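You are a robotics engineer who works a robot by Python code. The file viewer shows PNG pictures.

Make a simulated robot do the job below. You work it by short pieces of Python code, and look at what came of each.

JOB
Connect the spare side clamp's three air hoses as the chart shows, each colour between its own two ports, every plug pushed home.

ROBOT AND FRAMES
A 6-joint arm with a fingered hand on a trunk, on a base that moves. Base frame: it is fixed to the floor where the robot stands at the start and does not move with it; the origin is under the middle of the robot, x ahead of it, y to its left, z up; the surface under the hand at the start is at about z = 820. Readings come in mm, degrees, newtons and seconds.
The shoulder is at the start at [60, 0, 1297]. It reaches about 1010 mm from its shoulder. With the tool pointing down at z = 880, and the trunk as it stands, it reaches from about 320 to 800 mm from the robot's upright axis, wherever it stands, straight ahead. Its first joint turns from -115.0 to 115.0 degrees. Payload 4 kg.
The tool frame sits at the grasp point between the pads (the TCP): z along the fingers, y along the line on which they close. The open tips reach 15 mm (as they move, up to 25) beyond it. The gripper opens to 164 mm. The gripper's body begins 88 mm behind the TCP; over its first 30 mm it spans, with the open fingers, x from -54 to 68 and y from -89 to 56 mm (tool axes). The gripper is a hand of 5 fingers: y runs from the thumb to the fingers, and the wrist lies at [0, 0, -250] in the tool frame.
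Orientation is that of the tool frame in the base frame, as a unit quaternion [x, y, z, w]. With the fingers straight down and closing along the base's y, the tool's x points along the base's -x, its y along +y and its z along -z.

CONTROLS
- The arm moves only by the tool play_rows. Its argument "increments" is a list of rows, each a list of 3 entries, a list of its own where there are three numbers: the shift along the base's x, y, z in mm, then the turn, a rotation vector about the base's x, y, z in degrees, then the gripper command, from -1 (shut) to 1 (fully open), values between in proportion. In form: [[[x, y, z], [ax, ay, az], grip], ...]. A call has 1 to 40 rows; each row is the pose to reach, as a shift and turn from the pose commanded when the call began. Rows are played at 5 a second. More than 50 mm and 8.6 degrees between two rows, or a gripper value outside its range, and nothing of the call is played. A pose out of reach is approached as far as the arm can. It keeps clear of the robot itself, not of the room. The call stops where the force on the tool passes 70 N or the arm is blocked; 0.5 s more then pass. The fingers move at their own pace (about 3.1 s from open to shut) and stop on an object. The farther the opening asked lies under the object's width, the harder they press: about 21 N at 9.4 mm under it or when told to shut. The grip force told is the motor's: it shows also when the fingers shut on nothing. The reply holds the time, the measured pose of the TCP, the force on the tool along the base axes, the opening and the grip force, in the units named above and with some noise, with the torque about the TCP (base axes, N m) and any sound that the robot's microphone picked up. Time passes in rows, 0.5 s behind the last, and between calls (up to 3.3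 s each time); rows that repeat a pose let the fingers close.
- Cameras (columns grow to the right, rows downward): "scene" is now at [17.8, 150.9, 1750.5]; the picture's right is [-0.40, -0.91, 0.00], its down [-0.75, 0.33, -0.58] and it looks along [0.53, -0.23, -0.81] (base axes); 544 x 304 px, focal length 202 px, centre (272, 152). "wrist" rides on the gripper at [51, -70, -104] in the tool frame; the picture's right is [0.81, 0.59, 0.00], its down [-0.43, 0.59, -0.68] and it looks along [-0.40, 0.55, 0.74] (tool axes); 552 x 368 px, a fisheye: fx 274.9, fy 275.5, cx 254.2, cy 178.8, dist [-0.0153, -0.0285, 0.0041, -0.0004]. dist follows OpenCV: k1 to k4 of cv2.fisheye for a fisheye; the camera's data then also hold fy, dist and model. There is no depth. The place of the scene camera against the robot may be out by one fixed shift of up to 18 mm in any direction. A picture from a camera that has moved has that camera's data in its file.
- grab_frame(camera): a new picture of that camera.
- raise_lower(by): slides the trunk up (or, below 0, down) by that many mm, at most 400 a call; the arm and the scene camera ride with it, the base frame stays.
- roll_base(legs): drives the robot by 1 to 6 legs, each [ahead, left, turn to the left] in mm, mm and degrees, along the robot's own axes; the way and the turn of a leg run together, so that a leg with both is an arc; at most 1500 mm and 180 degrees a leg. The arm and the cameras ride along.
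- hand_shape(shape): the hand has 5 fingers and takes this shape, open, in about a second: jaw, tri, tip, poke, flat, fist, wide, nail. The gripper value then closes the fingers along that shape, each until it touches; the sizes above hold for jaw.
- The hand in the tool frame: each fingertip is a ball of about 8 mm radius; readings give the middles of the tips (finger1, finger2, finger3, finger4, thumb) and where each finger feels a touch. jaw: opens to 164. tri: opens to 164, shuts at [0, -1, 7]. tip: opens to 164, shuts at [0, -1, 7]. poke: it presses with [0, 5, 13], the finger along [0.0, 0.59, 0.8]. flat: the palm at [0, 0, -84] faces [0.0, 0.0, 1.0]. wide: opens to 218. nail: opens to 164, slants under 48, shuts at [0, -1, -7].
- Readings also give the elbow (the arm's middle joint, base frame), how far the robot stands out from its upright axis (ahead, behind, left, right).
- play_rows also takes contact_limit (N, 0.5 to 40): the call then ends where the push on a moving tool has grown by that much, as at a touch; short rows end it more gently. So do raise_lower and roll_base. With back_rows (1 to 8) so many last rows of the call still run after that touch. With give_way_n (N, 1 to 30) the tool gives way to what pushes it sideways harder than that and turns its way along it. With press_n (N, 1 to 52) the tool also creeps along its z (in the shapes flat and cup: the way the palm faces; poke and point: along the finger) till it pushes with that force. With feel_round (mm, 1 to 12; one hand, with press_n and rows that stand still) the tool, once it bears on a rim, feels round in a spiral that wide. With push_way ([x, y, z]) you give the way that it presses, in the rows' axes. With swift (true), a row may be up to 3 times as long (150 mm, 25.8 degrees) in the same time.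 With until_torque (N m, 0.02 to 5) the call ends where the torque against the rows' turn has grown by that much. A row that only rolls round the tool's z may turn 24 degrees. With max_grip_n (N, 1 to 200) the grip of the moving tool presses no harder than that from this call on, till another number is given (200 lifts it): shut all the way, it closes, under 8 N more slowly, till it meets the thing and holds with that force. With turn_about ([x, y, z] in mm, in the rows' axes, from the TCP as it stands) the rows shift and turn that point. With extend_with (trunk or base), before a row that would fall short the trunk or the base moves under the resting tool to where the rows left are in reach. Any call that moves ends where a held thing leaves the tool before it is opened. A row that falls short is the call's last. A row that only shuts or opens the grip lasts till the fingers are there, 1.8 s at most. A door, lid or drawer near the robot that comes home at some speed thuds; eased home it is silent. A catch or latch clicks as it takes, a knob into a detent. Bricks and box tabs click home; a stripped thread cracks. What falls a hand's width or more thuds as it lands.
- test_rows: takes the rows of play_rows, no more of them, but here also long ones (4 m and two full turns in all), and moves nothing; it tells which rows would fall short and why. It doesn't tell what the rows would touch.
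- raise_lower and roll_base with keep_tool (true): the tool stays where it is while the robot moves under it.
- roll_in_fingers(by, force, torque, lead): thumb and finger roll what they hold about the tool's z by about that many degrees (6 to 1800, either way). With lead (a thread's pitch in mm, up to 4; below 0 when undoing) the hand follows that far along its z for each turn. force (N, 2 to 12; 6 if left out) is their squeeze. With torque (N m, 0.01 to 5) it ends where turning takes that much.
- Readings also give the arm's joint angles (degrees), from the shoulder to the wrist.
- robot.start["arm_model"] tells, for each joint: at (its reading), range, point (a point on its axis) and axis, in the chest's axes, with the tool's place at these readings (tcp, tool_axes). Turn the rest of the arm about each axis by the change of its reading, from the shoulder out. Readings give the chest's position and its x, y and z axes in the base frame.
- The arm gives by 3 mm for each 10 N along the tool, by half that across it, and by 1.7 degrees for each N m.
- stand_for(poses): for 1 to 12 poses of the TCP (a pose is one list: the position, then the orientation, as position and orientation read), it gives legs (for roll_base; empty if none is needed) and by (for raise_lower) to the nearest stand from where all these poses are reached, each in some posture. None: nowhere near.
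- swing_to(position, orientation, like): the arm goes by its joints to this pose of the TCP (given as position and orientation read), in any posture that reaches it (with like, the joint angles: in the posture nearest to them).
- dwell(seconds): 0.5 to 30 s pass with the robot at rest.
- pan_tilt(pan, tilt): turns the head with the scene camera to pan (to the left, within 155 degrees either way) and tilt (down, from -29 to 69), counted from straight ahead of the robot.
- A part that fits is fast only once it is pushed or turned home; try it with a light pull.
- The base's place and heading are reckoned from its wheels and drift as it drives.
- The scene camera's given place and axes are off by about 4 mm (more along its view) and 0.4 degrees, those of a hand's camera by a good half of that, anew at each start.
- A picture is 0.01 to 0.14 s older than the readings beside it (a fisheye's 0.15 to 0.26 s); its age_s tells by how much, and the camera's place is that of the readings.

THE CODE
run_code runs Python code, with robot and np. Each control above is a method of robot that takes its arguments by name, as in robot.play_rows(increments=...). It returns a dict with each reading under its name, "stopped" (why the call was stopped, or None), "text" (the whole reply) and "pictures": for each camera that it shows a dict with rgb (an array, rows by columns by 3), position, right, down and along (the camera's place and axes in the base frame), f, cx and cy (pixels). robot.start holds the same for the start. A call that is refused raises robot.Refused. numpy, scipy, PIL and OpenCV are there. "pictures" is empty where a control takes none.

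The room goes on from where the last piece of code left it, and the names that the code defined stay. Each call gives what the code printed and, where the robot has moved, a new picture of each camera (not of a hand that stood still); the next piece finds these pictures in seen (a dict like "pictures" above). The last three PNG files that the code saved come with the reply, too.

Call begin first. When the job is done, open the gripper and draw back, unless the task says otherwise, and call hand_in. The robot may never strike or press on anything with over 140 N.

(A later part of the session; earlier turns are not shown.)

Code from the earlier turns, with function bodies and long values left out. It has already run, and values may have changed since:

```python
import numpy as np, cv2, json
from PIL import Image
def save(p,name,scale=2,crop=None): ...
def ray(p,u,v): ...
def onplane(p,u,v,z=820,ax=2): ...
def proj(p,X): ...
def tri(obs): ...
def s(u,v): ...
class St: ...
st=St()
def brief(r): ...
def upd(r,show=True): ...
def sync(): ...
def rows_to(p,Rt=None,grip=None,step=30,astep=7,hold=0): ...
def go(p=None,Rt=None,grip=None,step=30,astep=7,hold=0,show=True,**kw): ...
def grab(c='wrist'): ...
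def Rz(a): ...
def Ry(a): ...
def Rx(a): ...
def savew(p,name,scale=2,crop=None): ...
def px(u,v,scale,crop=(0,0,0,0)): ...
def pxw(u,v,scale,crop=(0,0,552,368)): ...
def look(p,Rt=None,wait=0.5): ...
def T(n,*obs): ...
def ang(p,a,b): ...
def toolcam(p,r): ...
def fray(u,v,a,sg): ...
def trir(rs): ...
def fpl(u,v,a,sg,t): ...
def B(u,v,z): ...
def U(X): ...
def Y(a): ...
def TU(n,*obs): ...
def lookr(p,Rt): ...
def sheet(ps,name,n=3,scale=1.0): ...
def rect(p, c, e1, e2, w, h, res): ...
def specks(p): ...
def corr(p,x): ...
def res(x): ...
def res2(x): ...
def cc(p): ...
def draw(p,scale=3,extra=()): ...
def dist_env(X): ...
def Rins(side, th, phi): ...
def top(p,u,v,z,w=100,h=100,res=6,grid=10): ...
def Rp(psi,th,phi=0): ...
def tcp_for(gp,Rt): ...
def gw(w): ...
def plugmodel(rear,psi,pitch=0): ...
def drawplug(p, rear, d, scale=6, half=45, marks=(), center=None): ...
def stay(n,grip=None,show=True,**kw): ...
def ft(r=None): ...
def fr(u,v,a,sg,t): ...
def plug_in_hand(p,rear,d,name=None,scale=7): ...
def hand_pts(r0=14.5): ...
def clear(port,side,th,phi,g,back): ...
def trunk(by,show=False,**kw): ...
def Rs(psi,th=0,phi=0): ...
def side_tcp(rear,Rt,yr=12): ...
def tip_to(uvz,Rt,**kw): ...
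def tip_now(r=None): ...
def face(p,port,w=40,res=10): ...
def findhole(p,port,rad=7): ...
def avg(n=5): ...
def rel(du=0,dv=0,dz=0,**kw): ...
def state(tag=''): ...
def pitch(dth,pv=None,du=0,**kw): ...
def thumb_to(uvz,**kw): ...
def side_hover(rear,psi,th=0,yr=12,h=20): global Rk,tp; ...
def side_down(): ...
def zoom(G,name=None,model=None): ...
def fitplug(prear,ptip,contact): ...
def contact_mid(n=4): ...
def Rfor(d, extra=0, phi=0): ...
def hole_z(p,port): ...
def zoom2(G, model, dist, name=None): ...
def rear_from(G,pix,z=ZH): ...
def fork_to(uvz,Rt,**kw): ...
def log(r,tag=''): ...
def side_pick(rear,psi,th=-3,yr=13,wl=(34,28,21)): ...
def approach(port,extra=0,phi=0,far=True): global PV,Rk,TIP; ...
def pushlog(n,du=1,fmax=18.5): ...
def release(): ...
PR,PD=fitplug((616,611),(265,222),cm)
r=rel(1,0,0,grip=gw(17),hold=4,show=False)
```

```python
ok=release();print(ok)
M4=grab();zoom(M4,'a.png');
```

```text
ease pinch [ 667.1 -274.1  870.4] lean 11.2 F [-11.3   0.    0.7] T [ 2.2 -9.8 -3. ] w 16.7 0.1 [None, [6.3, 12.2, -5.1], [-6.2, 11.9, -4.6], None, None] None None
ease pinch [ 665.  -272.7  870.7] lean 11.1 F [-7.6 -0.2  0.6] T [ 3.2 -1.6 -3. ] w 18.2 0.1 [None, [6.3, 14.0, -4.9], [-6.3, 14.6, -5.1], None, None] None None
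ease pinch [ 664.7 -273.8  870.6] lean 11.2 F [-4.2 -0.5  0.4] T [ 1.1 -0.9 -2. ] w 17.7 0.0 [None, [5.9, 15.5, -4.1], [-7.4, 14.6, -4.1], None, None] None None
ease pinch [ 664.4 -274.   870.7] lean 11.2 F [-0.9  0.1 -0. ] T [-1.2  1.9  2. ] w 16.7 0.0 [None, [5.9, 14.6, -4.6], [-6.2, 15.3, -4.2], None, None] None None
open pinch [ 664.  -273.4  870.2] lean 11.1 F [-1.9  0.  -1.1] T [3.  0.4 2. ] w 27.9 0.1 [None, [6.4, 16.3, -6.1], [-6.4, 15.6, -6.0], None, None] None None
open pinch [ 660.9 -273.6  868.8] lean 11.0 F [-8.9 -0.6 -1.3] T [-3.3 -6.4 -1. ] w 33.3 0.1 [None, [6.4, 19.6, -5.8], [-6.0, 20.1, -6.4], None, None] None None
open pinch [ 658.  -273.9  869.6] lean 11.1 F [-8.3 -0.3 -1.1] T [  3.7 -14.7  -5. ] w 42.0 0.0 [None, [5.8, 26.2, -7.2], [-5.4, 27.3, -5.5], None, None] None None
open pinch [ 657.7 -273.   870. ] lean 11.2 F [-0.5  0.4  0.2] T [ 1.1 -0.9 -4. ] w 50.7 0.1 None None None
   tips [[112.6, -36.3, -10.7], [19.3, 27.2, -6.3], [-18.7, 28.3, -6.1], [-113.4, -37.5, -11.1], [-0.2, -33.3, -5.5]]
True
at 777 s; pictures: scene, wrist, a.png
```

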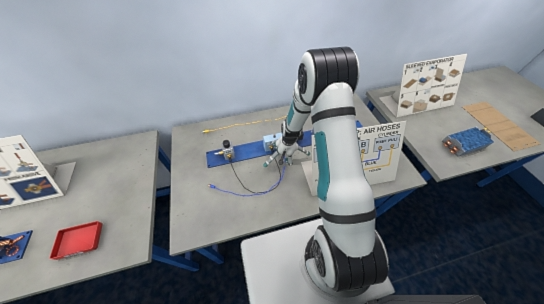

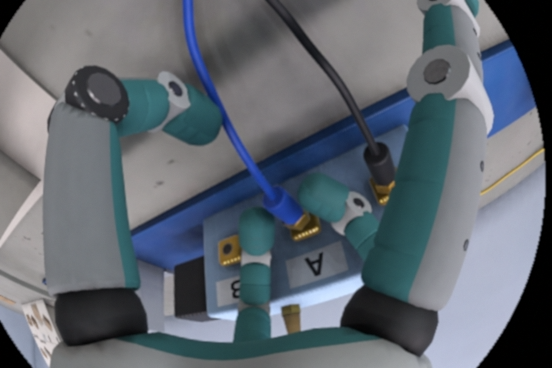

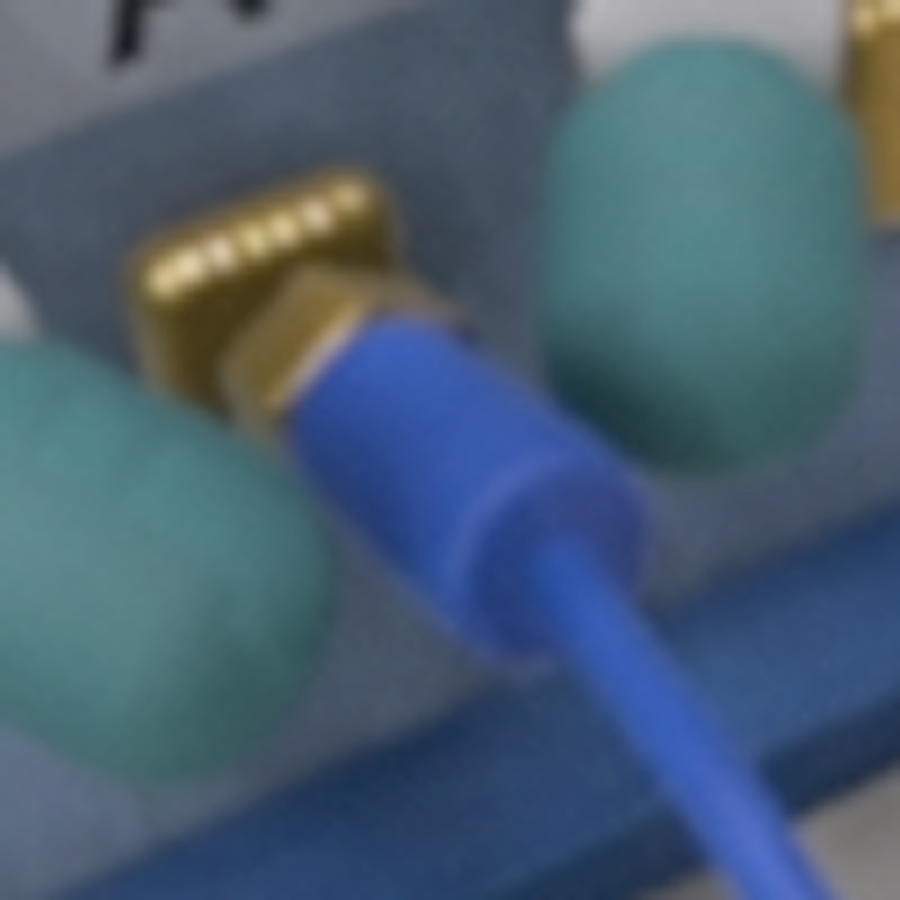

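```python
r=rel(-7,-0.7,0,step=2,hold=2,show=False);log(r)
r=rel(0,grip=gw(18.5),hold=6,show=False);log(r);ft()
zoom(grab(),'b.png')
print(pushlog(26,1.2,16.5))
zoom(grab(),'a.png');
```

```text
pinch [ 650.3 -274.5  869.5] lean 11.4 F [-0.1 -0.2 -0.3] T [-2.2  1.8 -2. ] w 50.7 0.0 None None None
 pinch [ 650.5 -274.4  869.4] lean 11.2 F [ 0.5  0.2 -0. ] T [1.4 5.2 0. ] w 17.5 0.2 None None None
   tips [[111.3, -35.6, -9.1], [10.0, 13.1, -7.4], [-9.5, 12.7, -6.6], [-108.0, -34.7, -5.8], [0.5, -17.1, -7.8]]
0 pinch [ 652.4 -274.1  868.2] lean 11.2 F [-0.2  0.7  0. ] T [ 1.2 -1.9  0. ] w 17.1 0.1 None None None
1 pinch [ 653.2 -273.7  869.6] lean 11.2 F [-0.8  0.6 -0.3] T [-2.2  1.8  0. ] w 17.0 0.6 None None None
2 pinch [ 654.  -273.2  870.2] lean 11.2 F [-1.6  0.2  0.1] T [-1.9 -1.2  6. ] w 16.8 0.3 None None None
3 pinch [ 655.1 -274.1  869.3] lean 11.2 F [-1.8  0.8  0.6] T [-2.  -0.2  2. ] w 16.8 1.0 None None None
4 pinch [ 657.2 -275.3  868.8] lean 11.2 F [-1.9  0.1  0.2] T [ 0.4 -3.   4. ] w 16.8 0.2 [None, None, [-5.6, 20.0, -5.4], None, None] None None
5 pinch [ 656.8 -274.5  870.4] lean 11.2 F [-2.5  0.  -0.2] T [-0.9 -1.1  1. ] w 16.8 0.9 [None, [6.2, 19.6, -7.2], [-6.1, 19.7, -6.4], None, None] None None
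6 pinch [ 656.9 -274.4  870.4] lean 11.2 F [-3.3  0.4  0. ] T [ 1.2 -1.9  4. ] w 16.8 0.9 [None, [5.9, 18.8, -6.8], [-5.9, 19.6, -6.9], None, None] None None
7 pinch [ 658.5 -274.5  869.6] lean 11.2 F [-4.   0.4  0. ] T [-4.7 -2.6  0. ] w 16.7 0.1 [None, [6.4, 17.9, -7.2], [-6.1, 18.1, -6.9], None, None] None None
8 pinch [ 659.9 -274.9  869.2] lean 11.2 F [-4.6 -0.4  0.1] T [ 0.7 -6.   4. ] w 16.7 0.1 [None, [6.8, 16.9, -7.6], [-5.9, 17.5, -6.8], None, None] None None
9 pinch [ 660.7 -273.9  869.2] lean 11.2 F [-5.4  0.1  0.2] T [ 1.8 -6.8 -2. ] w 16.7 0.1 [None, [5.5, 16.2, -6.5], [-6.2, 15.0, -7.8], None, None] None None
10 pinch [ 662.  -274.2  868.9] lean 11.2 F [-6.3  0.1  0.8] T [ 0.6 -5.  -2. ] w 16.4 0.3 [None, [5.8, 16.8, -7.6], [-6.2, 15.9, -8.1], None, None] None None
11 pinch [ 662.8 -274.4  868.3] lean 11.1 F [-7.3  0.1  0.7] T [-3.2 -7.4 -1. ] w 15.9 0.0 [None, [6.3, 14.6, -7.9], [-6.7, 15.0, -7.4], None, None] None None
12 pinch [ 663.1 -274.1  867.3] lean 11.1 F [-7.7  0.1 -0.1] T [  1.4 -11.9  -4. ] w 15.9 0.3 [None, [7.4, 14.5, -8.1], [-5.7, 15.7, -7.7], None, None] None None
13 pinch [ 663.4 -274.3  868.3] lean 11.1 F [-8.4 -0.3  0. ] T [ 0.9 -7.9 -1. ] w 15.8 0.5 [None, [7.3, 13.6, -8.1], [-6.1, 14.0, -8.1], None, None] None None
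14 pinch [ 664.1 -274.9  868.4] lean 11.1 F [-8.8  0.1 -0.4] T [-0.1 -8.1  1. ] w 15.9 0.0 [None, [6.9, 13.5, -7.7], [-6.5, 13.8, -8.2], None, None] None None
15 pinch [ 666.  -273.8  868.6] lean 11.1 F [-10.4  -0.1  -0.2] T [ 2.2 -9.8  1. ] w 15.4 0.1 [None, [7.2, 11.8, -7.6], [-6.2, 12.0, -8.0], None, None] None None
16 pinch [ 666.  -274.6  869.7] lean 11.1 F [-10.6  -0.3   0.2] T [ -0.6 -12.2   1. ] w 15.3 0.3 [None, [6.9, 10.6, -8.2], [-6.3, 10.8, -7.1], None, None] None None
17 pinch [ 668.1 -274.1  869.3] lean 11.1 F [-12.    0.2   0.3] T [  0.3 -11.    2. ] w 15.3 0.5 [None, [7.8, 10.9, -7.3], [-5.3, 11.0, -7.7], None, None] None None
18 pinch [ 668.7 -272.9  867.9] lean 11.1 F [-10.    0.3  -0.1] T [  0.2 -10.    3. ] w 15.4 0.9 [None, [7.9, 8.7, -8.9], [-4.3, 9.8, -7.6], None, None] None None
19 pinch [ 669.1 -273.1  867.8] lean 11.2 F [-12.1   1.   -0.2] T [ -3.9 -18.6   3. ] w 15.2 0.2 [None, [7.8, 8.8, -8.9], [-5.2, 9.8, -7.5], None, None] None None
20 pinch [ 669.  -274.8  867.2] lean 11.2 F [-12.8   0.1   0.4] T [ -1.1 -25.3  -2. ] w 15.2 0.7 [None, [7.3, 8.4, -8.8], [-4.9, 9.5, -8.0], None, None] None None
21 pinch [ 670.1 -273.5  868.5] lean 11.3 F [-15.5   0.1   0.1] T [ -1.  -34.4 -13. ] w 14.8 0.2 [None, [7.7, 8.0, -8.4], [-36.2, 54.1, -37.8], None, None] None None
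22 pinch [ 670.4 -273.4  868.6] lean 11.5 F [-16.7   0.9   0.9] T [ -3.3 -40.7 -16. ] w 13.7 0.5 [None, [7.9, 6.8, -8.4], [-35.6, 53.3, -36.7], None, None] None None
False
at 798 s; pictures: scene, wrist, b.png, a.png
```

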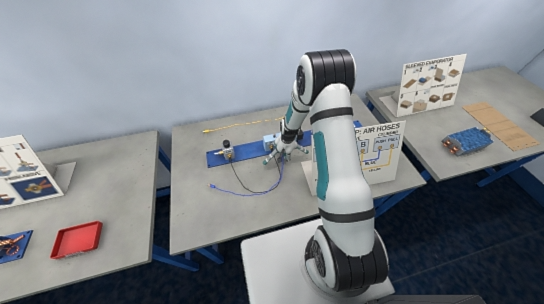

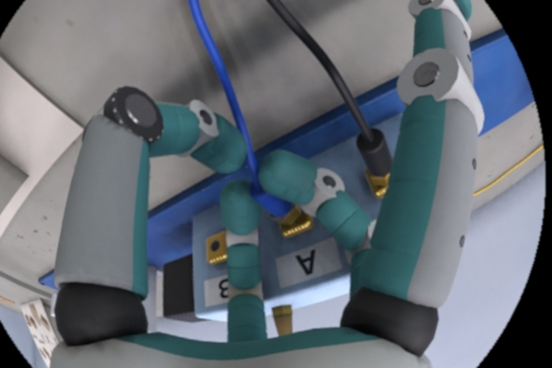

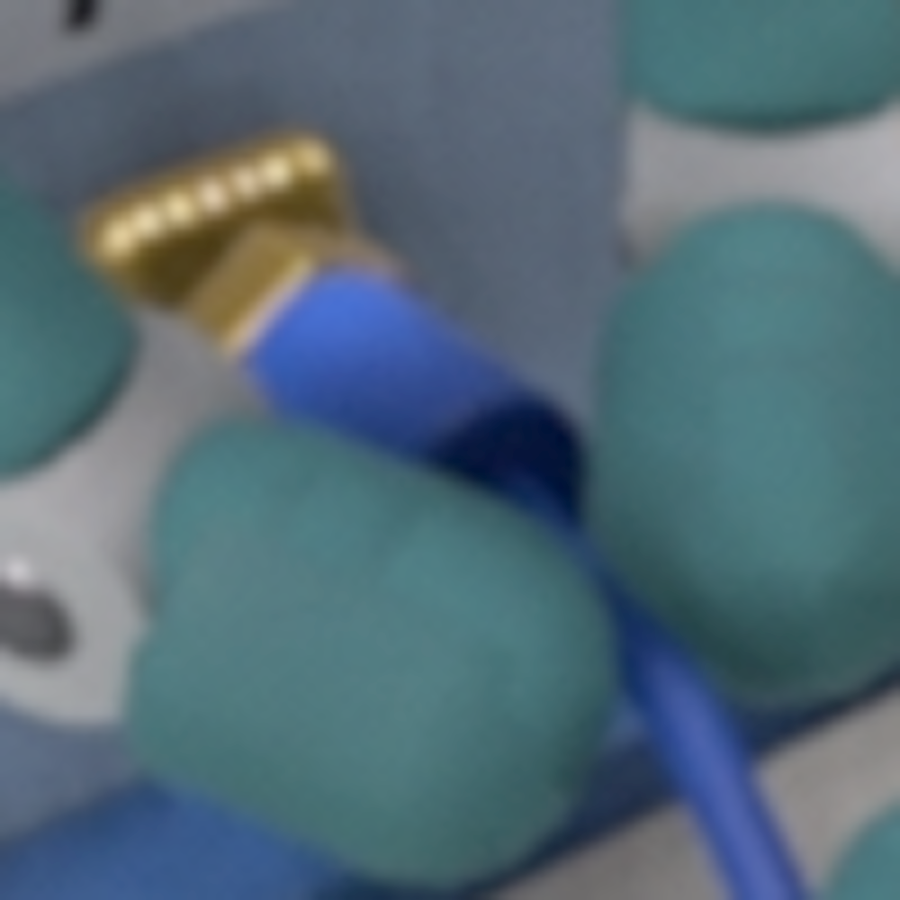

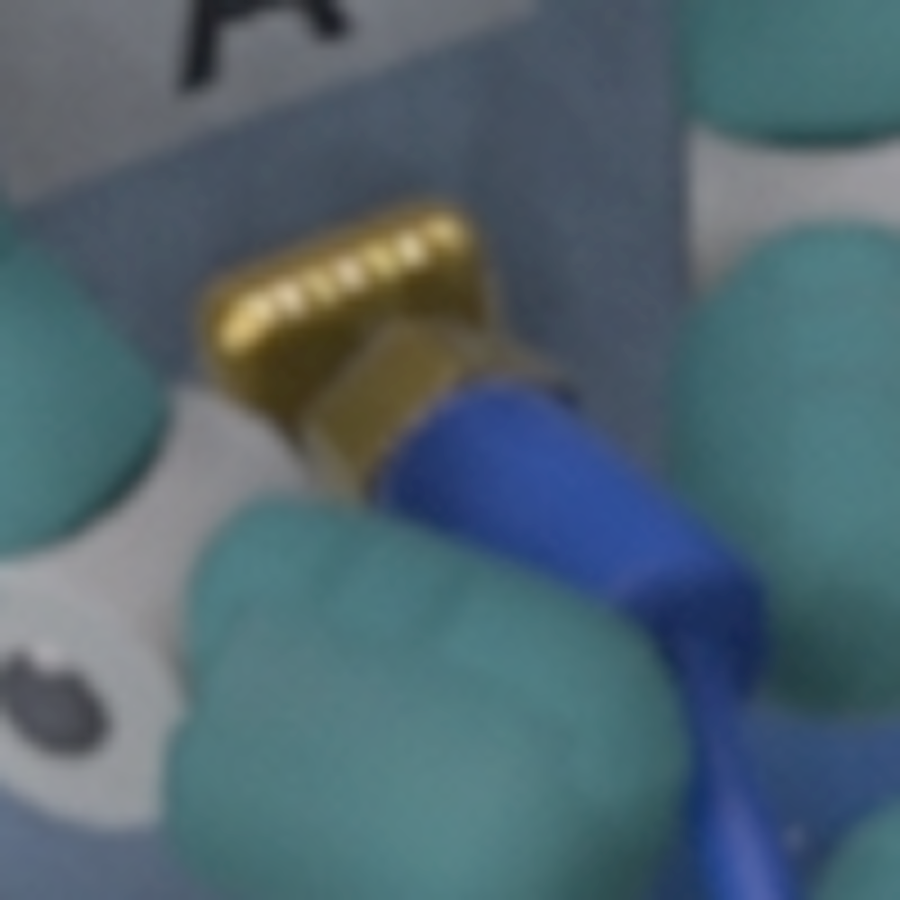

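```python
F=U(st.r['mean force'])
for i in range(8):
    if F[0]>-4: break
    r=rel(-3.5,hold=2,show=False);F=log(r,'ease')
ft()
ok=release();print(ok)
zoom(grab(),'a.png');
```

```text
ease pinch [ 670.1 -273.5  868.6] lean 11.2 F [-11.2   0.3   0.4] T [ -0.4 -22.2  -7. ] w 12.8 0.3 [None, [7.8, 7.8, -8.2], [-4.4, 8.9, -8.3], None, None] None None
ease pinch [ 669.7 -273.   869.1] lean 11.1 F [-7.2  0.8  1.2] T [-0.6 -3.1  6. ] w 12.1 0.4 [None, [7.8, 9.3, -8.6], [-5.9, 10.0, -7.5], None, None] None None
ease pinch [ 667.5 -273.4  868.8] lean 11.1 F [-4.   0.1  1.1] T [-2.4 -5.3  4. ] w 12.1 0.6 [None, [8.3, 9.7, -8.0], [-5.3, 11.4, -6.0], None, None] None None
ease pinch [ 665.8 -274.3  870.4] lean 11.2 F [-0.6  0.1  0.6] T [-0.2  2.   4. ] w 12.2 0.7 [None, [7.9, 12.9, -5.4], [-5.0, 13.0, -5.0], None, None] None None
   tips [[109.9, -35.7, -9.0], [11.4, 9.2, -7.8], [-10.7, 12.3, -5.0], [-111.1, -35.6, -9.3], [0.6, -13.9, -7.4]]
open pinch [ 664.4 -273.7  869. ] lean 11.5 F [-1.9  0.8  0.1] T [-1.9 -9.3 -1. ] w 26.8 0.1 [None, [7.3, 19.3, -6.0], [-6.7, 18.6, -7.5], None, None] None None
open pinch [ 664.  -273.2  868.7] lean 11.3 F [-3.7  1.  -1. ] T [ -1.8 -19.3  -9. ] w 34.5 0.1 [None, None, [-38.5, 62.8, -40.0], None, None] None None
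open pinch [ 659.8 -273.8  867.5] lean 11.6 F [-6.9  1.4 -0.9] T [ -0.5 -30.3 -20. ] w 41.4 0.0 [None, None, [-40.8, 64.3, -39.1], None, None] None None
open pinch [ 661.1 -275.5  868.8] lean 11.7 F [-3.8  0.4  0.2] T [  0.5 -21.1 -13. ] w 50.6 0.1 [None, None, [-40.2, 65.4, -38.7], None, None] None None
   tips [[112.0, -36.8, -9.8], [18.8, 27.5, -7.1], [-21.4, 28.6, -5.4], [-112.8, -36.7, -11.2], [0.1, -32.7, -6.0]]
False
at 806 s; pictures: scene, wrist, a.png
```

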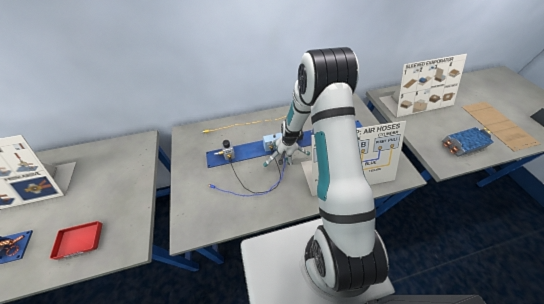

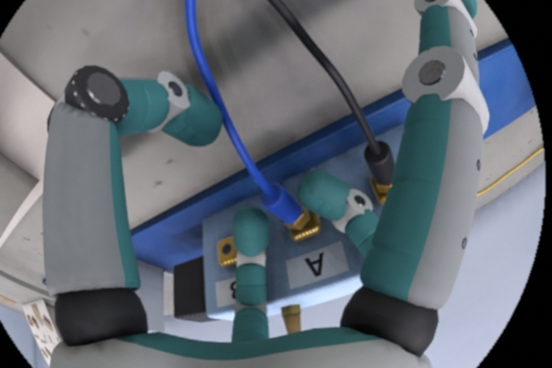

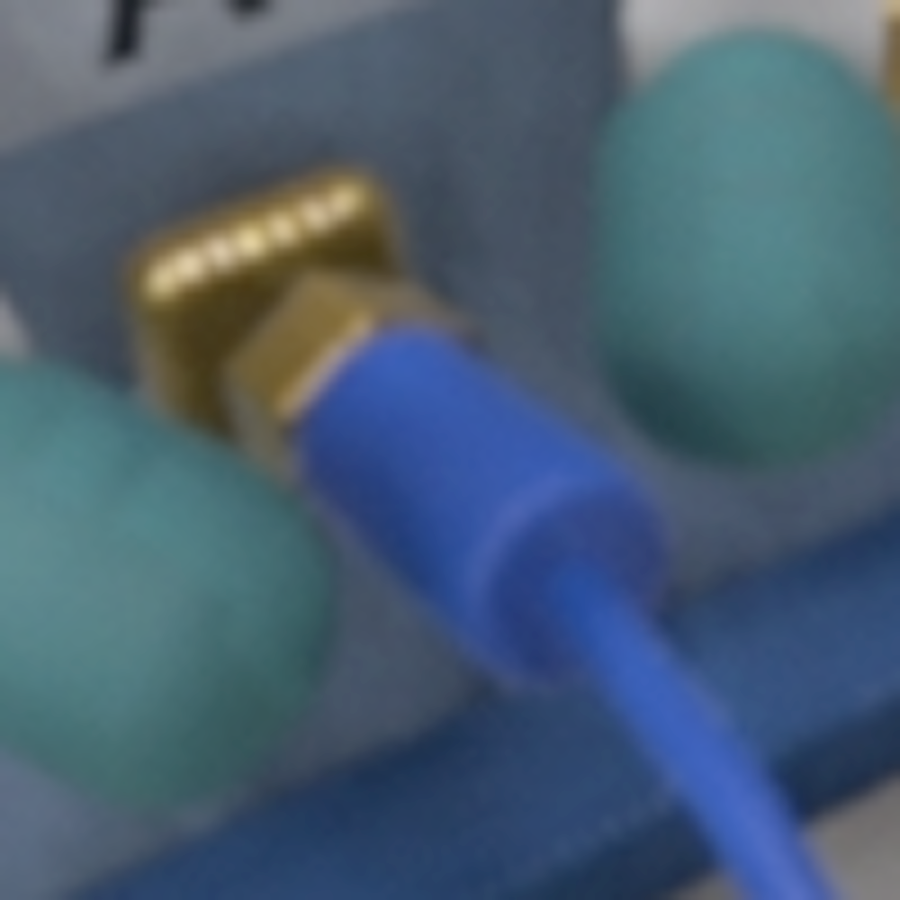

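```python
r=rel(-12,0,0.5,step=2,hold=2,show=False);log(r)
r=rel(0,grip=gw(28),hold=4,show=False)
r=rel(0,grip=gw(21),hold=5,show=False,max_grip_n=200);log(r);ft()
def forkpush(n=26,du=1.2,fmax=16.5):
    snapped=False;Fp=0
    for i in range(n):
        r=rel(du,hold=2,show=False);F=log(r,i)
        if r.get('heard'): snapped=True
        t=r.get('touch')
        if t and t[1] and t[2] and (t[1][1]+t[2][1])/2<15.3: print('rim slipping');break
        if -F[0]>fmax or r['stopped']: break
        if -F[0]<Fp-5: print('force fell');break
        Fp=-F[0]
    return snapped
zoom(grab(),'b.png')
print(forkpush())
zoom(grab(),'a.png');
```

```text
pinch [ 648.6 -273.6  868. ] lean 11.3 F [-0.   0.3 -0.6] T [1.  0.1 2. ] w 50.1 0.0 None None None
 pinch [ 648.6 -273.6  868.1] lean 11.3 F [-0.   0.1  0.1] T [ 0.8  2.1 -1. ] w 21.0 0.1 None None None
   tips [[112.8, -35.8, -11.0], [11.2, 14.9, -7.6], [-10.6, 14.9, -7.6], [-111.5, -35.9, -8.0], [-0.3, -18.4, -8.2]]
0 pinch [ 648.8 -274.2  868.8] lean 11.3 F [0.  0.4 0.2] T [ 1.   0.1 -3. ] w 21.1 0.1 None None None
1 pinch [ 649.9 -273.2  868.7] lean 11.3 F [ 0.2 -0.4 -0.1] T [-2.  -0.2 -5. ] w 21.1 0.0 None None None
2 pinch [ 651.4 -274.   868.5] lean 11.3 F [-0.4 -0.3  0.4] T [-0.2  2.  -3. ] w 21.1 0.0 None None None
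3 pinch [ 652.8 -272.8  869.4] lean 11.4 F [ 0.3 -0.2 -0.4] T [1.  0.1 0. ] w 21.1 0.1 None None None
4 pinch [ 653.9 -273.4  867.9] lean 11.3 F [-0.2  0.  -0. ] T [-1.1  0.9 -3. ] w 21.1 0.0 None None None
5 pinch [ 654.2 -273.2  868.3] lean 11.3 F [-0.5 -0.4  0.1] T [-1.1  0.9 -2. ] w 21.1 0.0 [None, None, [-6.8, 22.5, -6.1], None, None] None None
6 pinch [ 656.1 -274.1  868.6] lean 11.2 F [-0.2  0.4  0.1] T [ 0.9  1.1 -1. ] w 20.6 0.1 None None None
7 pinch [ 656.9 -272.5  868.6] lean 11.4 F [-1.7 -0.5  0.8] T [-0.4 -5.1 -2. ] w 20.6 0.0 [None, [5.9, 20.0, -6.4], [-7.3, 19.8, -5.4], None, None] None None
8 pinch [ 658.5 -273.7  867.5] lean 11.2 F [-3.  -0.6  0.1] T [ 3.2 -1.6  1. ] w 21.7 0.0 [None, [5.8, 19.1, -5.9], [-6.7, 19.7, -7.5], None, None] None None
9 pinch [ 658.8 -273.7  867.1] lean 11.2 F [-3.8 -0.5  0.1] T [ 2.7 -5.7  2. ] w 21.4 0.0 [None, [6.7, 19.4, -5.7], [-5.9, 18.4, -6.6], None, None] None None
10 pinch [ 659.1 -273.6  867.2] lean 11.2 F [-6.  -0.   0.6] T [-2.4 -5.3  4. ] w 21.0 0.1 [None, [7.0, 19.1, -6.7], [-6.2, 18.2, -5.1], None, None] None None
11 pinch [ 659.3 -273.3  866.9] lean 11.1 F [-7.7  0.1  0.6] T [ 0.1 -9.1  3. ] w 21.0 0.1 [None, [6.8, 16.5, -5.5], [-6.1, 18.1, -5.8], None, None] None None
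12 pinch [ 659.5 -273.8  867.1] lean 11.1 F [-10.1   0.5   1.3] T [ -0.4 -14.1   1. ] w 21.0 0.1 [None, [5.8, 18.1, -6.8], [-5.7, 17.1, -6.1], None, None] None None
13 pinch [ 659.6 -273.3  867.3] lean 11.1 F [-11.1  -0.6   0.6] T [  0.2 -10.    0. ] w 20.9 0.0 [None, [7.2, 19.2, -7.1], [-6.0, 18.7, -5.8], None, None] None None
14 pinch [ 659.8 -272.3  868.5] lean 11.1 F [-12.2  -0.    0.6] T [  1.5 -12.9   1. ] w 20.6 0.1 [None, [7.2, 17.8, -6.0], [-6.1, 18.2, -5.6], None, None] None None
15 pinch [ 661.8 -272.7  868.4] lean 11.1 F [-13.5   0.2   2. ] T [ -1.3 -14.3   4. ] w 21.2 0.1 [None, [7.4, 17.7, -5.3], [-5.3, 17.9, -6.1], None, None] None None
16 pinch [ 663.5 -272.1  868. ] lean 11.1 F [-11.7   0.1   1.5] T [ -2.6 -12.4   7. ] w 21.5 0.1 [None, [6.8, 16.8, -6.9], [-6.5, 19.1, -4.7], None, None] None None
17 pinch [ 664.2 -272.9  868.3] lean 11.1 F [-10.9   1.3   0.8] T [ -0.1 -16.1  13. ] w 20.9 0.1 [None, [6.8, 17.1, -6.6], [-5.7, 17.1, -5.3], None, None] snap None
18 pinch [ 664.3 -272.5  868.3] lean 11.1 F [-12.4   2.3   1. ] T [ -4.2 -15.6  15. ] w 21.0 0.0 [None, [7.4, 16.1, -6.9], [-5.9, 15.1, -5.6], None, None] None None
19 pinch [ 665.9 -271.6  867.6] lean 11.1 F [-13.6   2.4   2. ] T [ -0.9 -18.2  18. ] w 21.3 0.0 [None, [7.3, 16.2, -6.4], [-6.3, 15.0, -7.0], None, None] None None
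20 pinch [ 667.8 -271.7  869. ] lean 11.7 F [-14.9   1.2  -0.5] T [-12.6 -63.9  48. ] w 21.2 0.1 [None, [34.9, 60.6, -40.0], [-6.0, 14.1, -7.6], None, None] None None
21 pinch [ 668.7 -272.1  868.7] lean 12.4 F [-15.6   1.6   0.1] T [ -4.9 -95.2  34. ] w 21.2 0.2 [None, [35.7, 59.7, -38.2], [-4.5, 13.0, -8.9], None, None] None None
22 pinch [ 669.7 -271.3  868.6] lean 12.4 F [-16.6   2.9   0.3] T [-14.6 -98.4 -14. ] w 21.2 0.1 [None, [7.2, 16.9, -8.0], [-36.3, 55.7, -37.8], None, None] None None
True
at 831 s; pictures: scene, wrist, b.png, a.png
```

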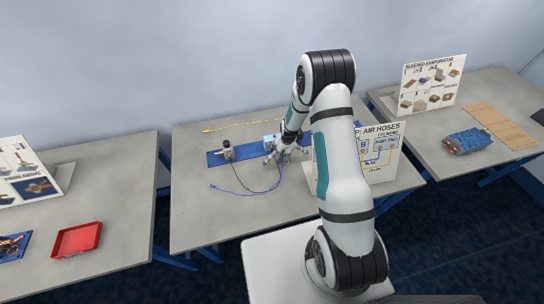

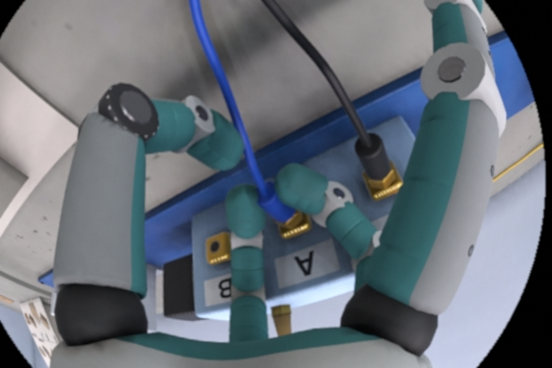

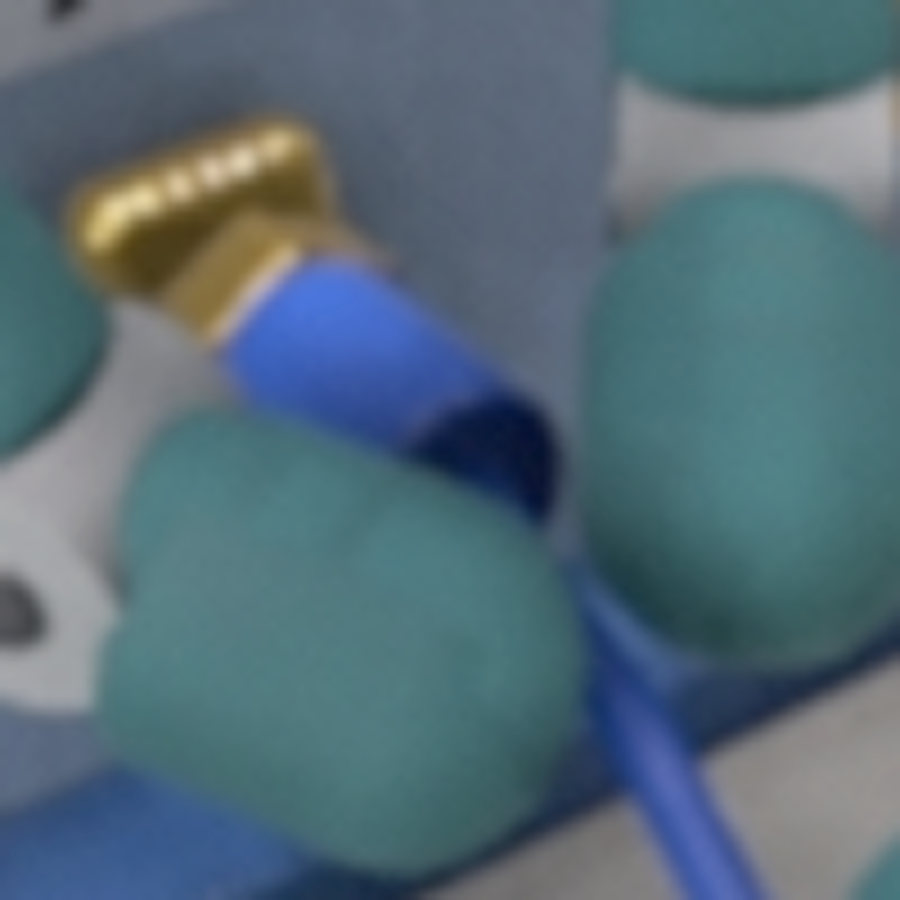

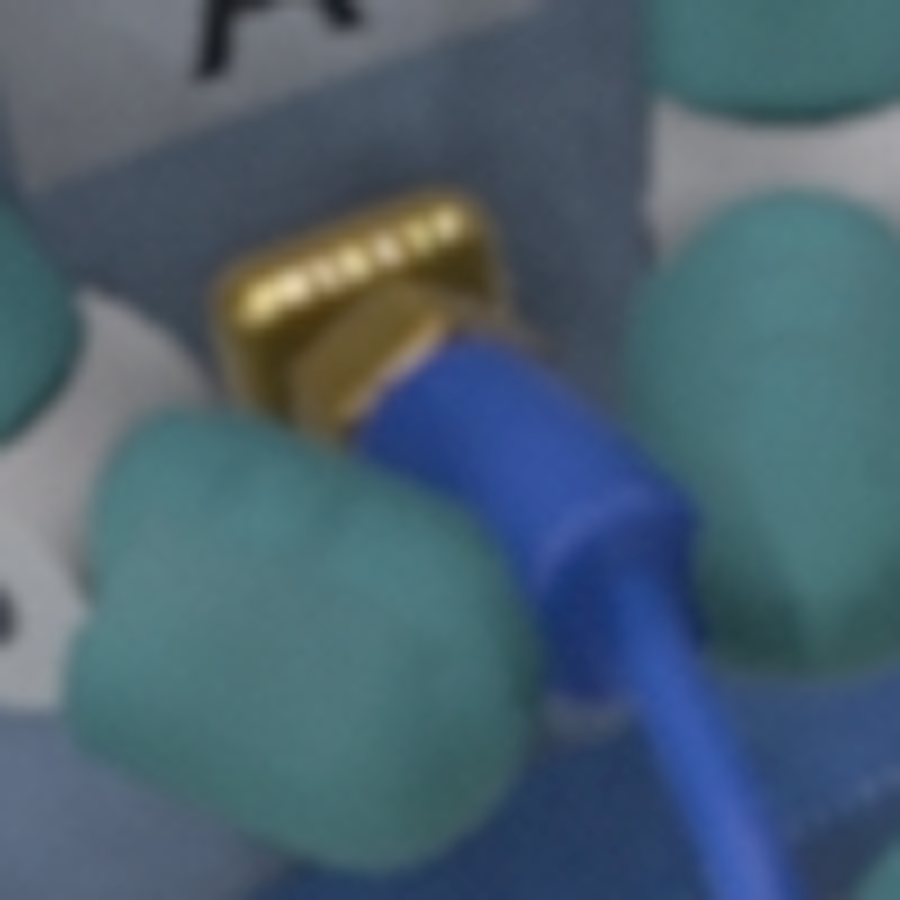

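```python
def release():
    F=U(st.r.get('mean force',st.r['force']))
    for i in range(8):
        if F[0]>-4: break
        r=rel(max(-4,(F[0]+2)/2.2),hold=2,show=False);F=log(r,'ease')
    for w in(26,34,42,50):
        if gw(w)<=st.grip: continue
        r=rel(min(0,max(-4,(F[0]+1)/2.2)),0,np.clip(F[2]/2.5,-1.5,1.5),grip=gw(w),hold=3,show=False);F=log(r,'open')
    t=r.get('touch')
    return not(t and any(c and abs(c[0])<10 and c[1]>0 for c in t))
ok=release();print(ok)
if ok:
    r=rel(-12,0,0,step=3,hold=2,show=False);log(r)
    r=rel(-5,-3,0,grip=gw(65),step=3,hold=3,show=False);log(r)
    M4=grab()
    r=rel(0,-3,45,step=5,hold=2,show=False);log(r)
    M5=grab();sheet([M4,M5],'b.png',2,1.3)
```

```text
ease pinch [ 668.6 -272.4  867.3] lean 11.8 F [-10.8   2.6  -0.6] T [-17.  -52.3 -29. ] w 21.8 0.1 [None, [4.8, 14.7, -8.4], [-7.4, 14.7, -6.3], None, None] None None
ease pinch [ 664.6 -273.2  867. ] lean 11.4 F [-8.2 -2.8 -0.5] T [  9.1 -26.1 -35. ] w 20.2 0.0 [None, [5.5, 16.5, -9.2], [-6.2, 21.2, -5.8], None, None] None None
ease pinch [ 661.8 -273.5  868.9] lean 11.1 F [-4.8 -2.1 -0.2] T [ 6.7 -5.3 -2. ] w 21.5 0.0 [None, [8.3, 19.5, -9.2], [-4.8, 21.2, -5.6], None, None] None None
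ease pinch [ 660.5 -270.8  869. ] lean 11.2 F [-6.8 -0.2  2.6] T [ -1.8 -10.3   8. ] w 19.9 0.0 [None, [6.2, 20.1, -6.2], [-4.6, 20.5, -8.8], None, None] None None
ease pinch [ 661.7 -273.   869.9] lean 11.2 F [-2.3  0.8  1.6] T [ 3.1 -0.6 -4. ] w 20.5 0.0 [None, [3.8, 21.1, -6.3], [-8.2, 19.9, -5.2], None, None] None None
open pinch [ 661.6 -272.5  870.1] lean 11.2 F [-0.3 -0.9  0. ] T [ 1.2 -1.9  0. ] w 26.6 0.2 [None, [7.1, 21.5, -5.9], [-5.8, 20.4, -5.7], None, None] None None
open pinch [ 661.5 -272.4  869.9] lean 11.3 F [-0.2  0.1 -0.2] T [-1.2  1.9  0. ] w 33.8 0.1 None None None
open pinch [ 661.5 -272.3  869.9] lean 11.3 F [-0.1 -0.2 -0. ] T [-1.9 -1.2 -1. ] w 40.7 0.1 None None None
open pinch [ 661.3 -272.4  870.1] lean 11.5 F [-1.   0.1 -0. ] T [-4.3 -6.5 -3. ] w 50.1 0.2 [None, None, [-42.0, 63.8, -38.6], None, None] None None
True
 pinch [ 649.1 -272.   870. ] lean 11.3 F [0.1 0.2 0.6] T [-0.2  2.   5. ] w 50.1 0.0 None None None
 pinch [ 644.1 -275.1  868.9] lean 11.3 F [-0.1 -0.1  0.2] T [-0.8 -2.1  0. ] w 63.7 0.0 None None None
 pinch [ 643.  -278.7  914. ] lean 11.3 F [0.  0.  0.2] T [1.  0.1 0. ] w 65.3 0.1 None None None
at 847 s; pictures: scene, wrist, b.png
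```

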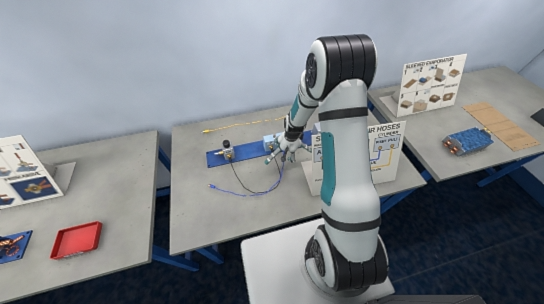

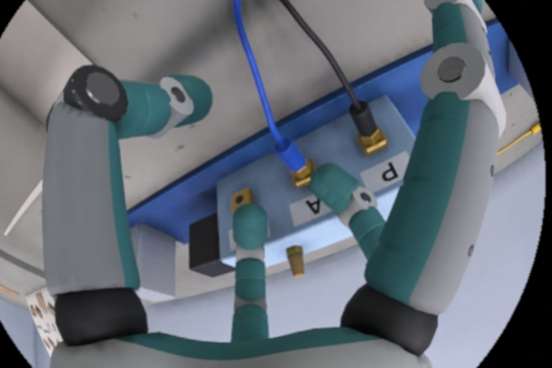

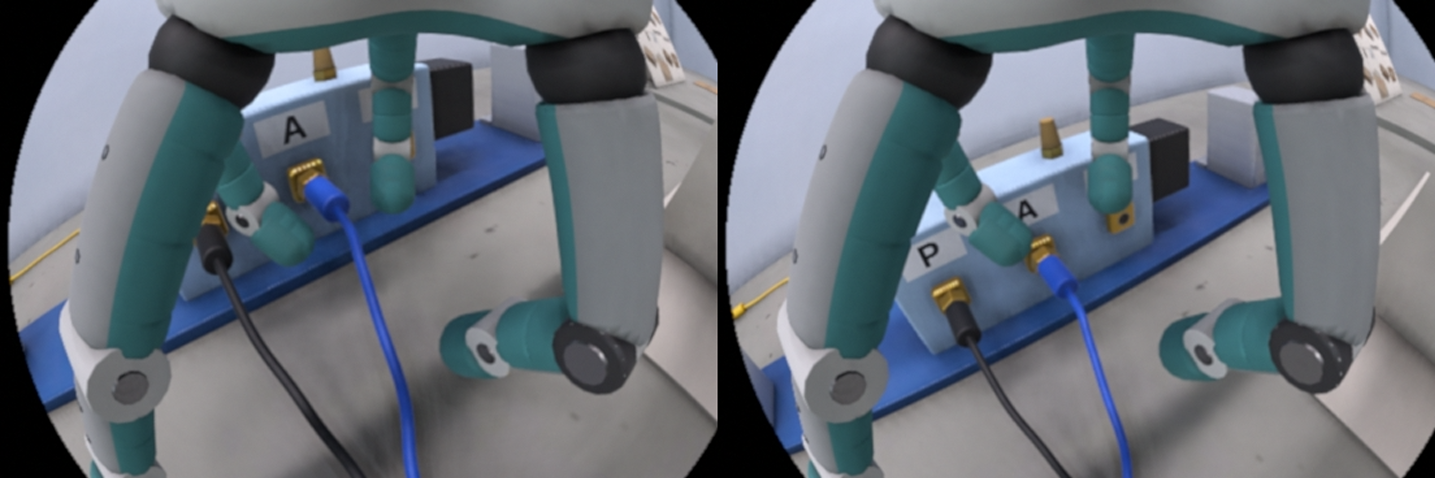

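```python
go(B(650,-240,975),Rs(0),grip=1,hold=3,show=False)
N1=look(B(690,-255,965),Y(-144))
Image.fromarray(top(N1,682,-247,870.8,90,60,12,5)).save('a.png')
F1=look(B(690,-270,1060),Y(-180));savew(F1,'b.png',2)
F2=look(B(700,-420,1090),Y(-215));savew(F2,'c.png',2);print(st.r['joint angles'])
```

```text
[18.7, 36.5, 0.0, 84.9, 0.0, 58.4, 106.3]
at 855 s; pictures: scene, wrist, a.png, b.png, c.png
```

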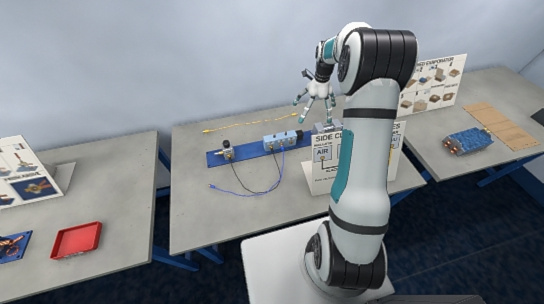

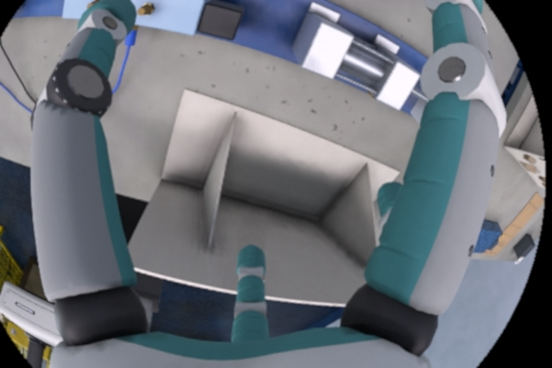

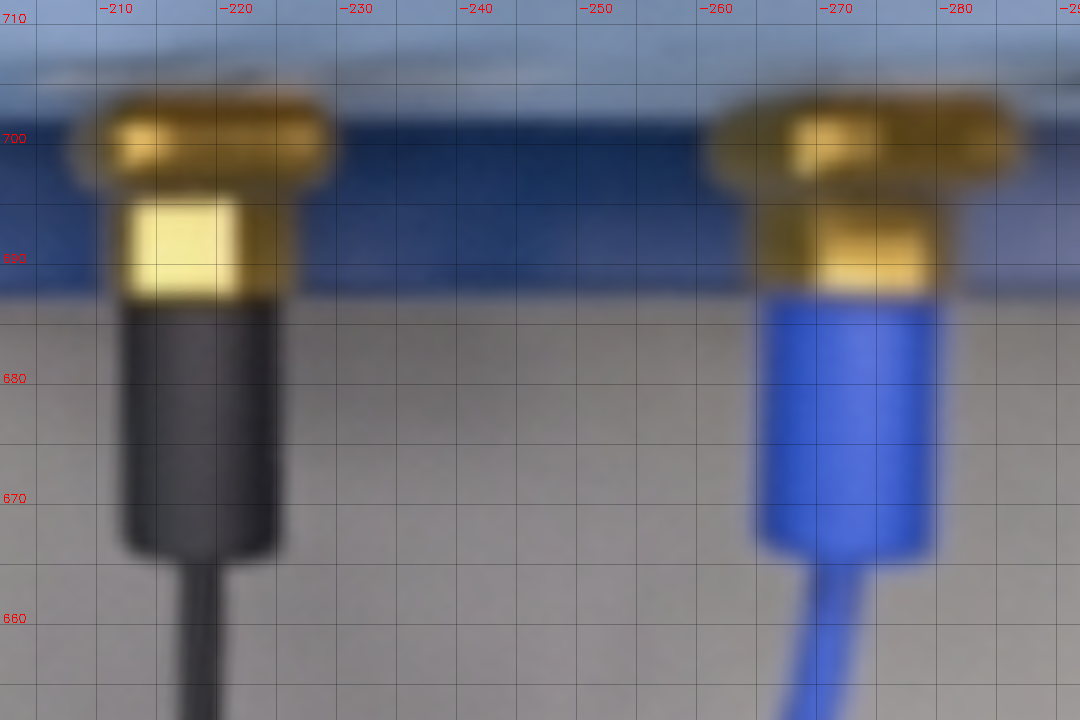

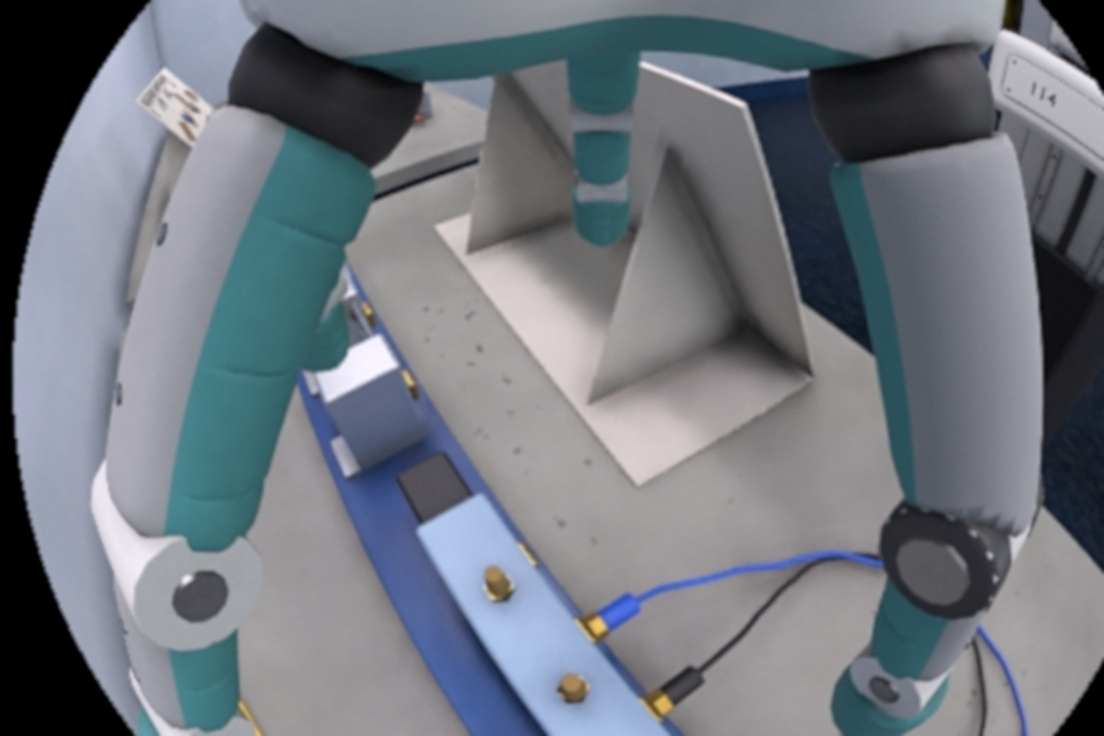

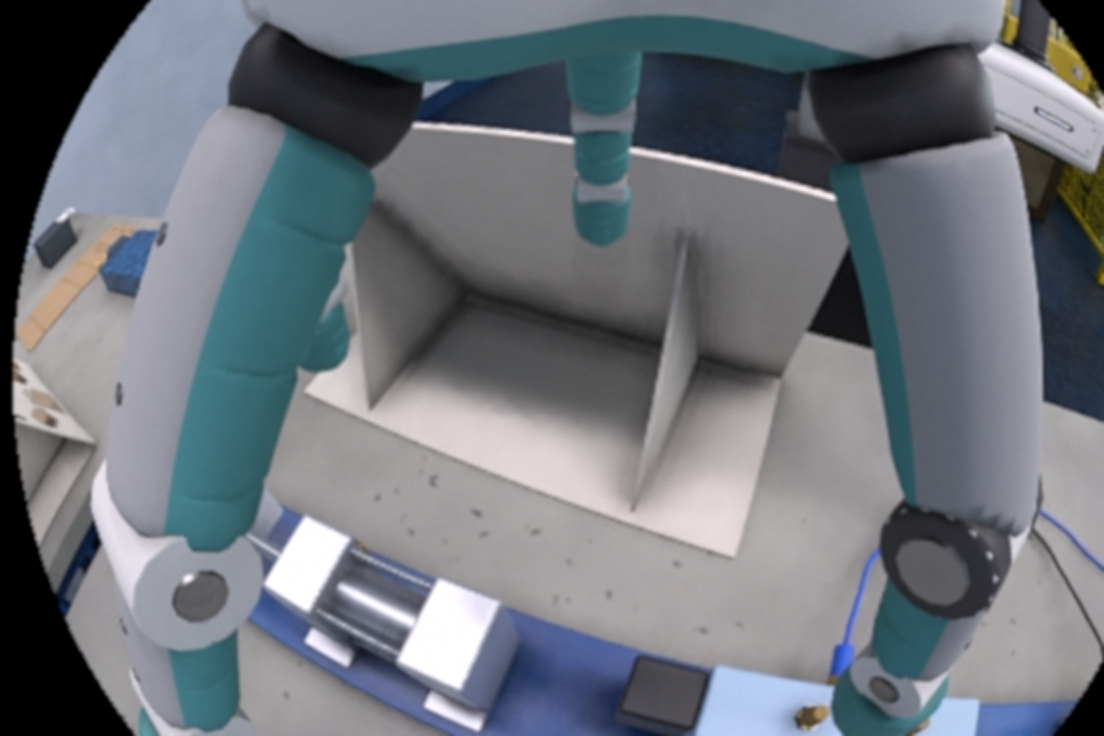

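```python
def TU(n,*obs):
    X,e=tri([(cc(p),*pxw(u,v,2)) for p,u,v in obs]);print(n,U(X),e);return U(X)
TU('fin L top',(F1,669,145),(F2,685,234))
TU('fin L foot',(F1,589,404),(F2,633,511))
TU('fin R foot',(F1,467,254),(F2,371,408))
TU('base corner L',(F1,639,486),(F2,735,556))
TU('base corner R',(F1,435,227),(F2,305,390))
TU('panel foot L',(F1,812,378),(F2,781,377))
# top edge: corner ray of F1 against the plane through the edge seen in F2
a=ray(cc(F2),*pxw(430,125,2));b=ray(cc(F2),*pxw(830,196,2));n=np.cross(a[1],b[1])
for uv in[(744,103),(645,64)]:
    o,d=ray(cc(F1),*pxw(*uv,2));print('top',U(o+d*((a[0]-o)@n)/(d@n)))
```

```text
fin L top [ 521.8 -429.9 1027.7] [[-0.2, 0.3], [0.1, -0.4]]
fin L foot [ 583.1 -431.   827.9] [[-0.0, 0.0], [0.0, -0.0]]
fin R foot [ 567.7 -678.6  828.9] [[-0.4, 0.5], [0.1, -0.7]]
base corner L [ 598.1 -349.1  828.4] [[-0.2, 0.2], [0.0, -0.3]]
base corner R [ 571.3 -764.8  824.4] [[-0.3, 0.4], [0.1, -0.7]]
panel foot L [ 414.9 -338.1  832.8] [[-0.3, 0.5], [0.1, -0.6]]
top [ 552.3 -353.1 1084.7]
top [ 530.  -445.8 1077.1]
at 855 s; pictures: none, as the robot has not moved
```

```python
go(B(690,-250,1100),Rs(-40),show=False)
go(B(600,0,1020),Rs(30),show=False)
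p_,q_,f_=avg(3);st.p,st.R=p_,q_
N4=look(B(545,75,890),Rs(65))
Image.fromarray(top(N4,545,75,827.5,130,110,7,5)).save('b.png');brief(st.r)
```

```text
time:863.7 | position:[549.6, 10.1, 888.5] | orientation:[0.273, 0.962, 0.0, -0.004] | force:[0.5, -0.3, 0.9] | torque:[0.01, -0.01, -0.03] | gripper_width:163.5 | finger_force:0.1 | stopped:None
at 864 s; pictures: scene, wrist, b.png
```

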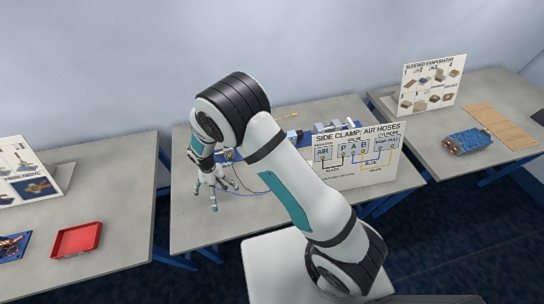

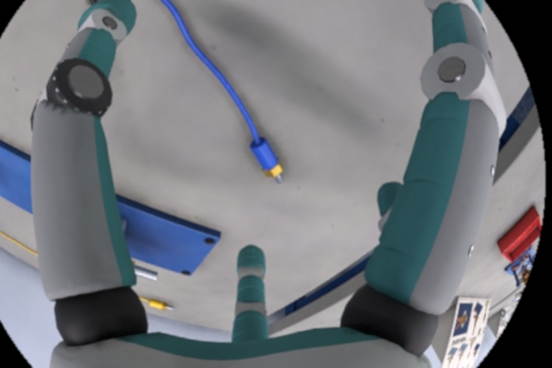

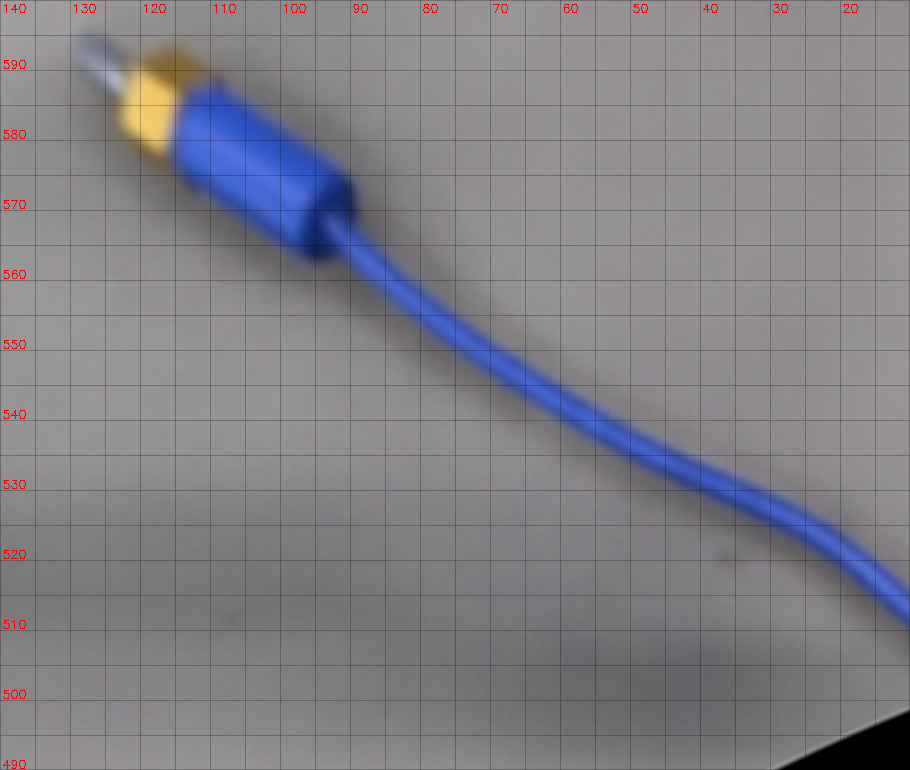

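```python
def thumb_drag(pt,yaw,d):
    Rt=Y(yaw);tp=B(pt[0],pt[1],0)-Rt.apply([0,-24,0])
    go(tp+[0,0,880],Rt,grip=gw(30),hold=8,show=False)
    go(tp+[0,0,838],Rt,step=10,hold=1,show=False)
    r=go(tp+[0,0,820],step=1.5,contact_limit=2,show=False)
    r=stay(3,press_n=3,show=False);sync();log(r)
    r=rel(d[0],d[1],0,step=4,press_n=3,show=False);log(r)
    rel(0,0,45,step=6,show=False)
thumb_drag((531,39),88,(-50,-28))
N4=look(B(515,55,890),Rs(55),)
stay(8,0.8,False);N4=grab()
Image.fromarray(top(N4,515,55,827.5,130,110,7,5)).save('b.png');brief(st.r)
```

```text
pinch [492.5  41.1 828.4] lean -0.3 F [ 0.4 -0.7  2.4] T [ 1.3 -2.9 -2. ] w 30.0 0.0 None None None
 pinch [443.4  13.  829.2] lean -0.2 F [1.8 0.1 3.5] T [-1.2 -7.2  1. ] w 30.2 0.0 None None None
time:887.6 | position:[517.9, -7.7, 888.7] | orientation:[0.354, 0.935, -0.001, -0.003] | force:[0.3, -0.3, -0.2] | torque:[0.02, 0.01, 0.01] | gripper_width:147.7 | finger_force:0.1 | stopped:None
at 888 s; pictures: scene, wrist, b.png
```

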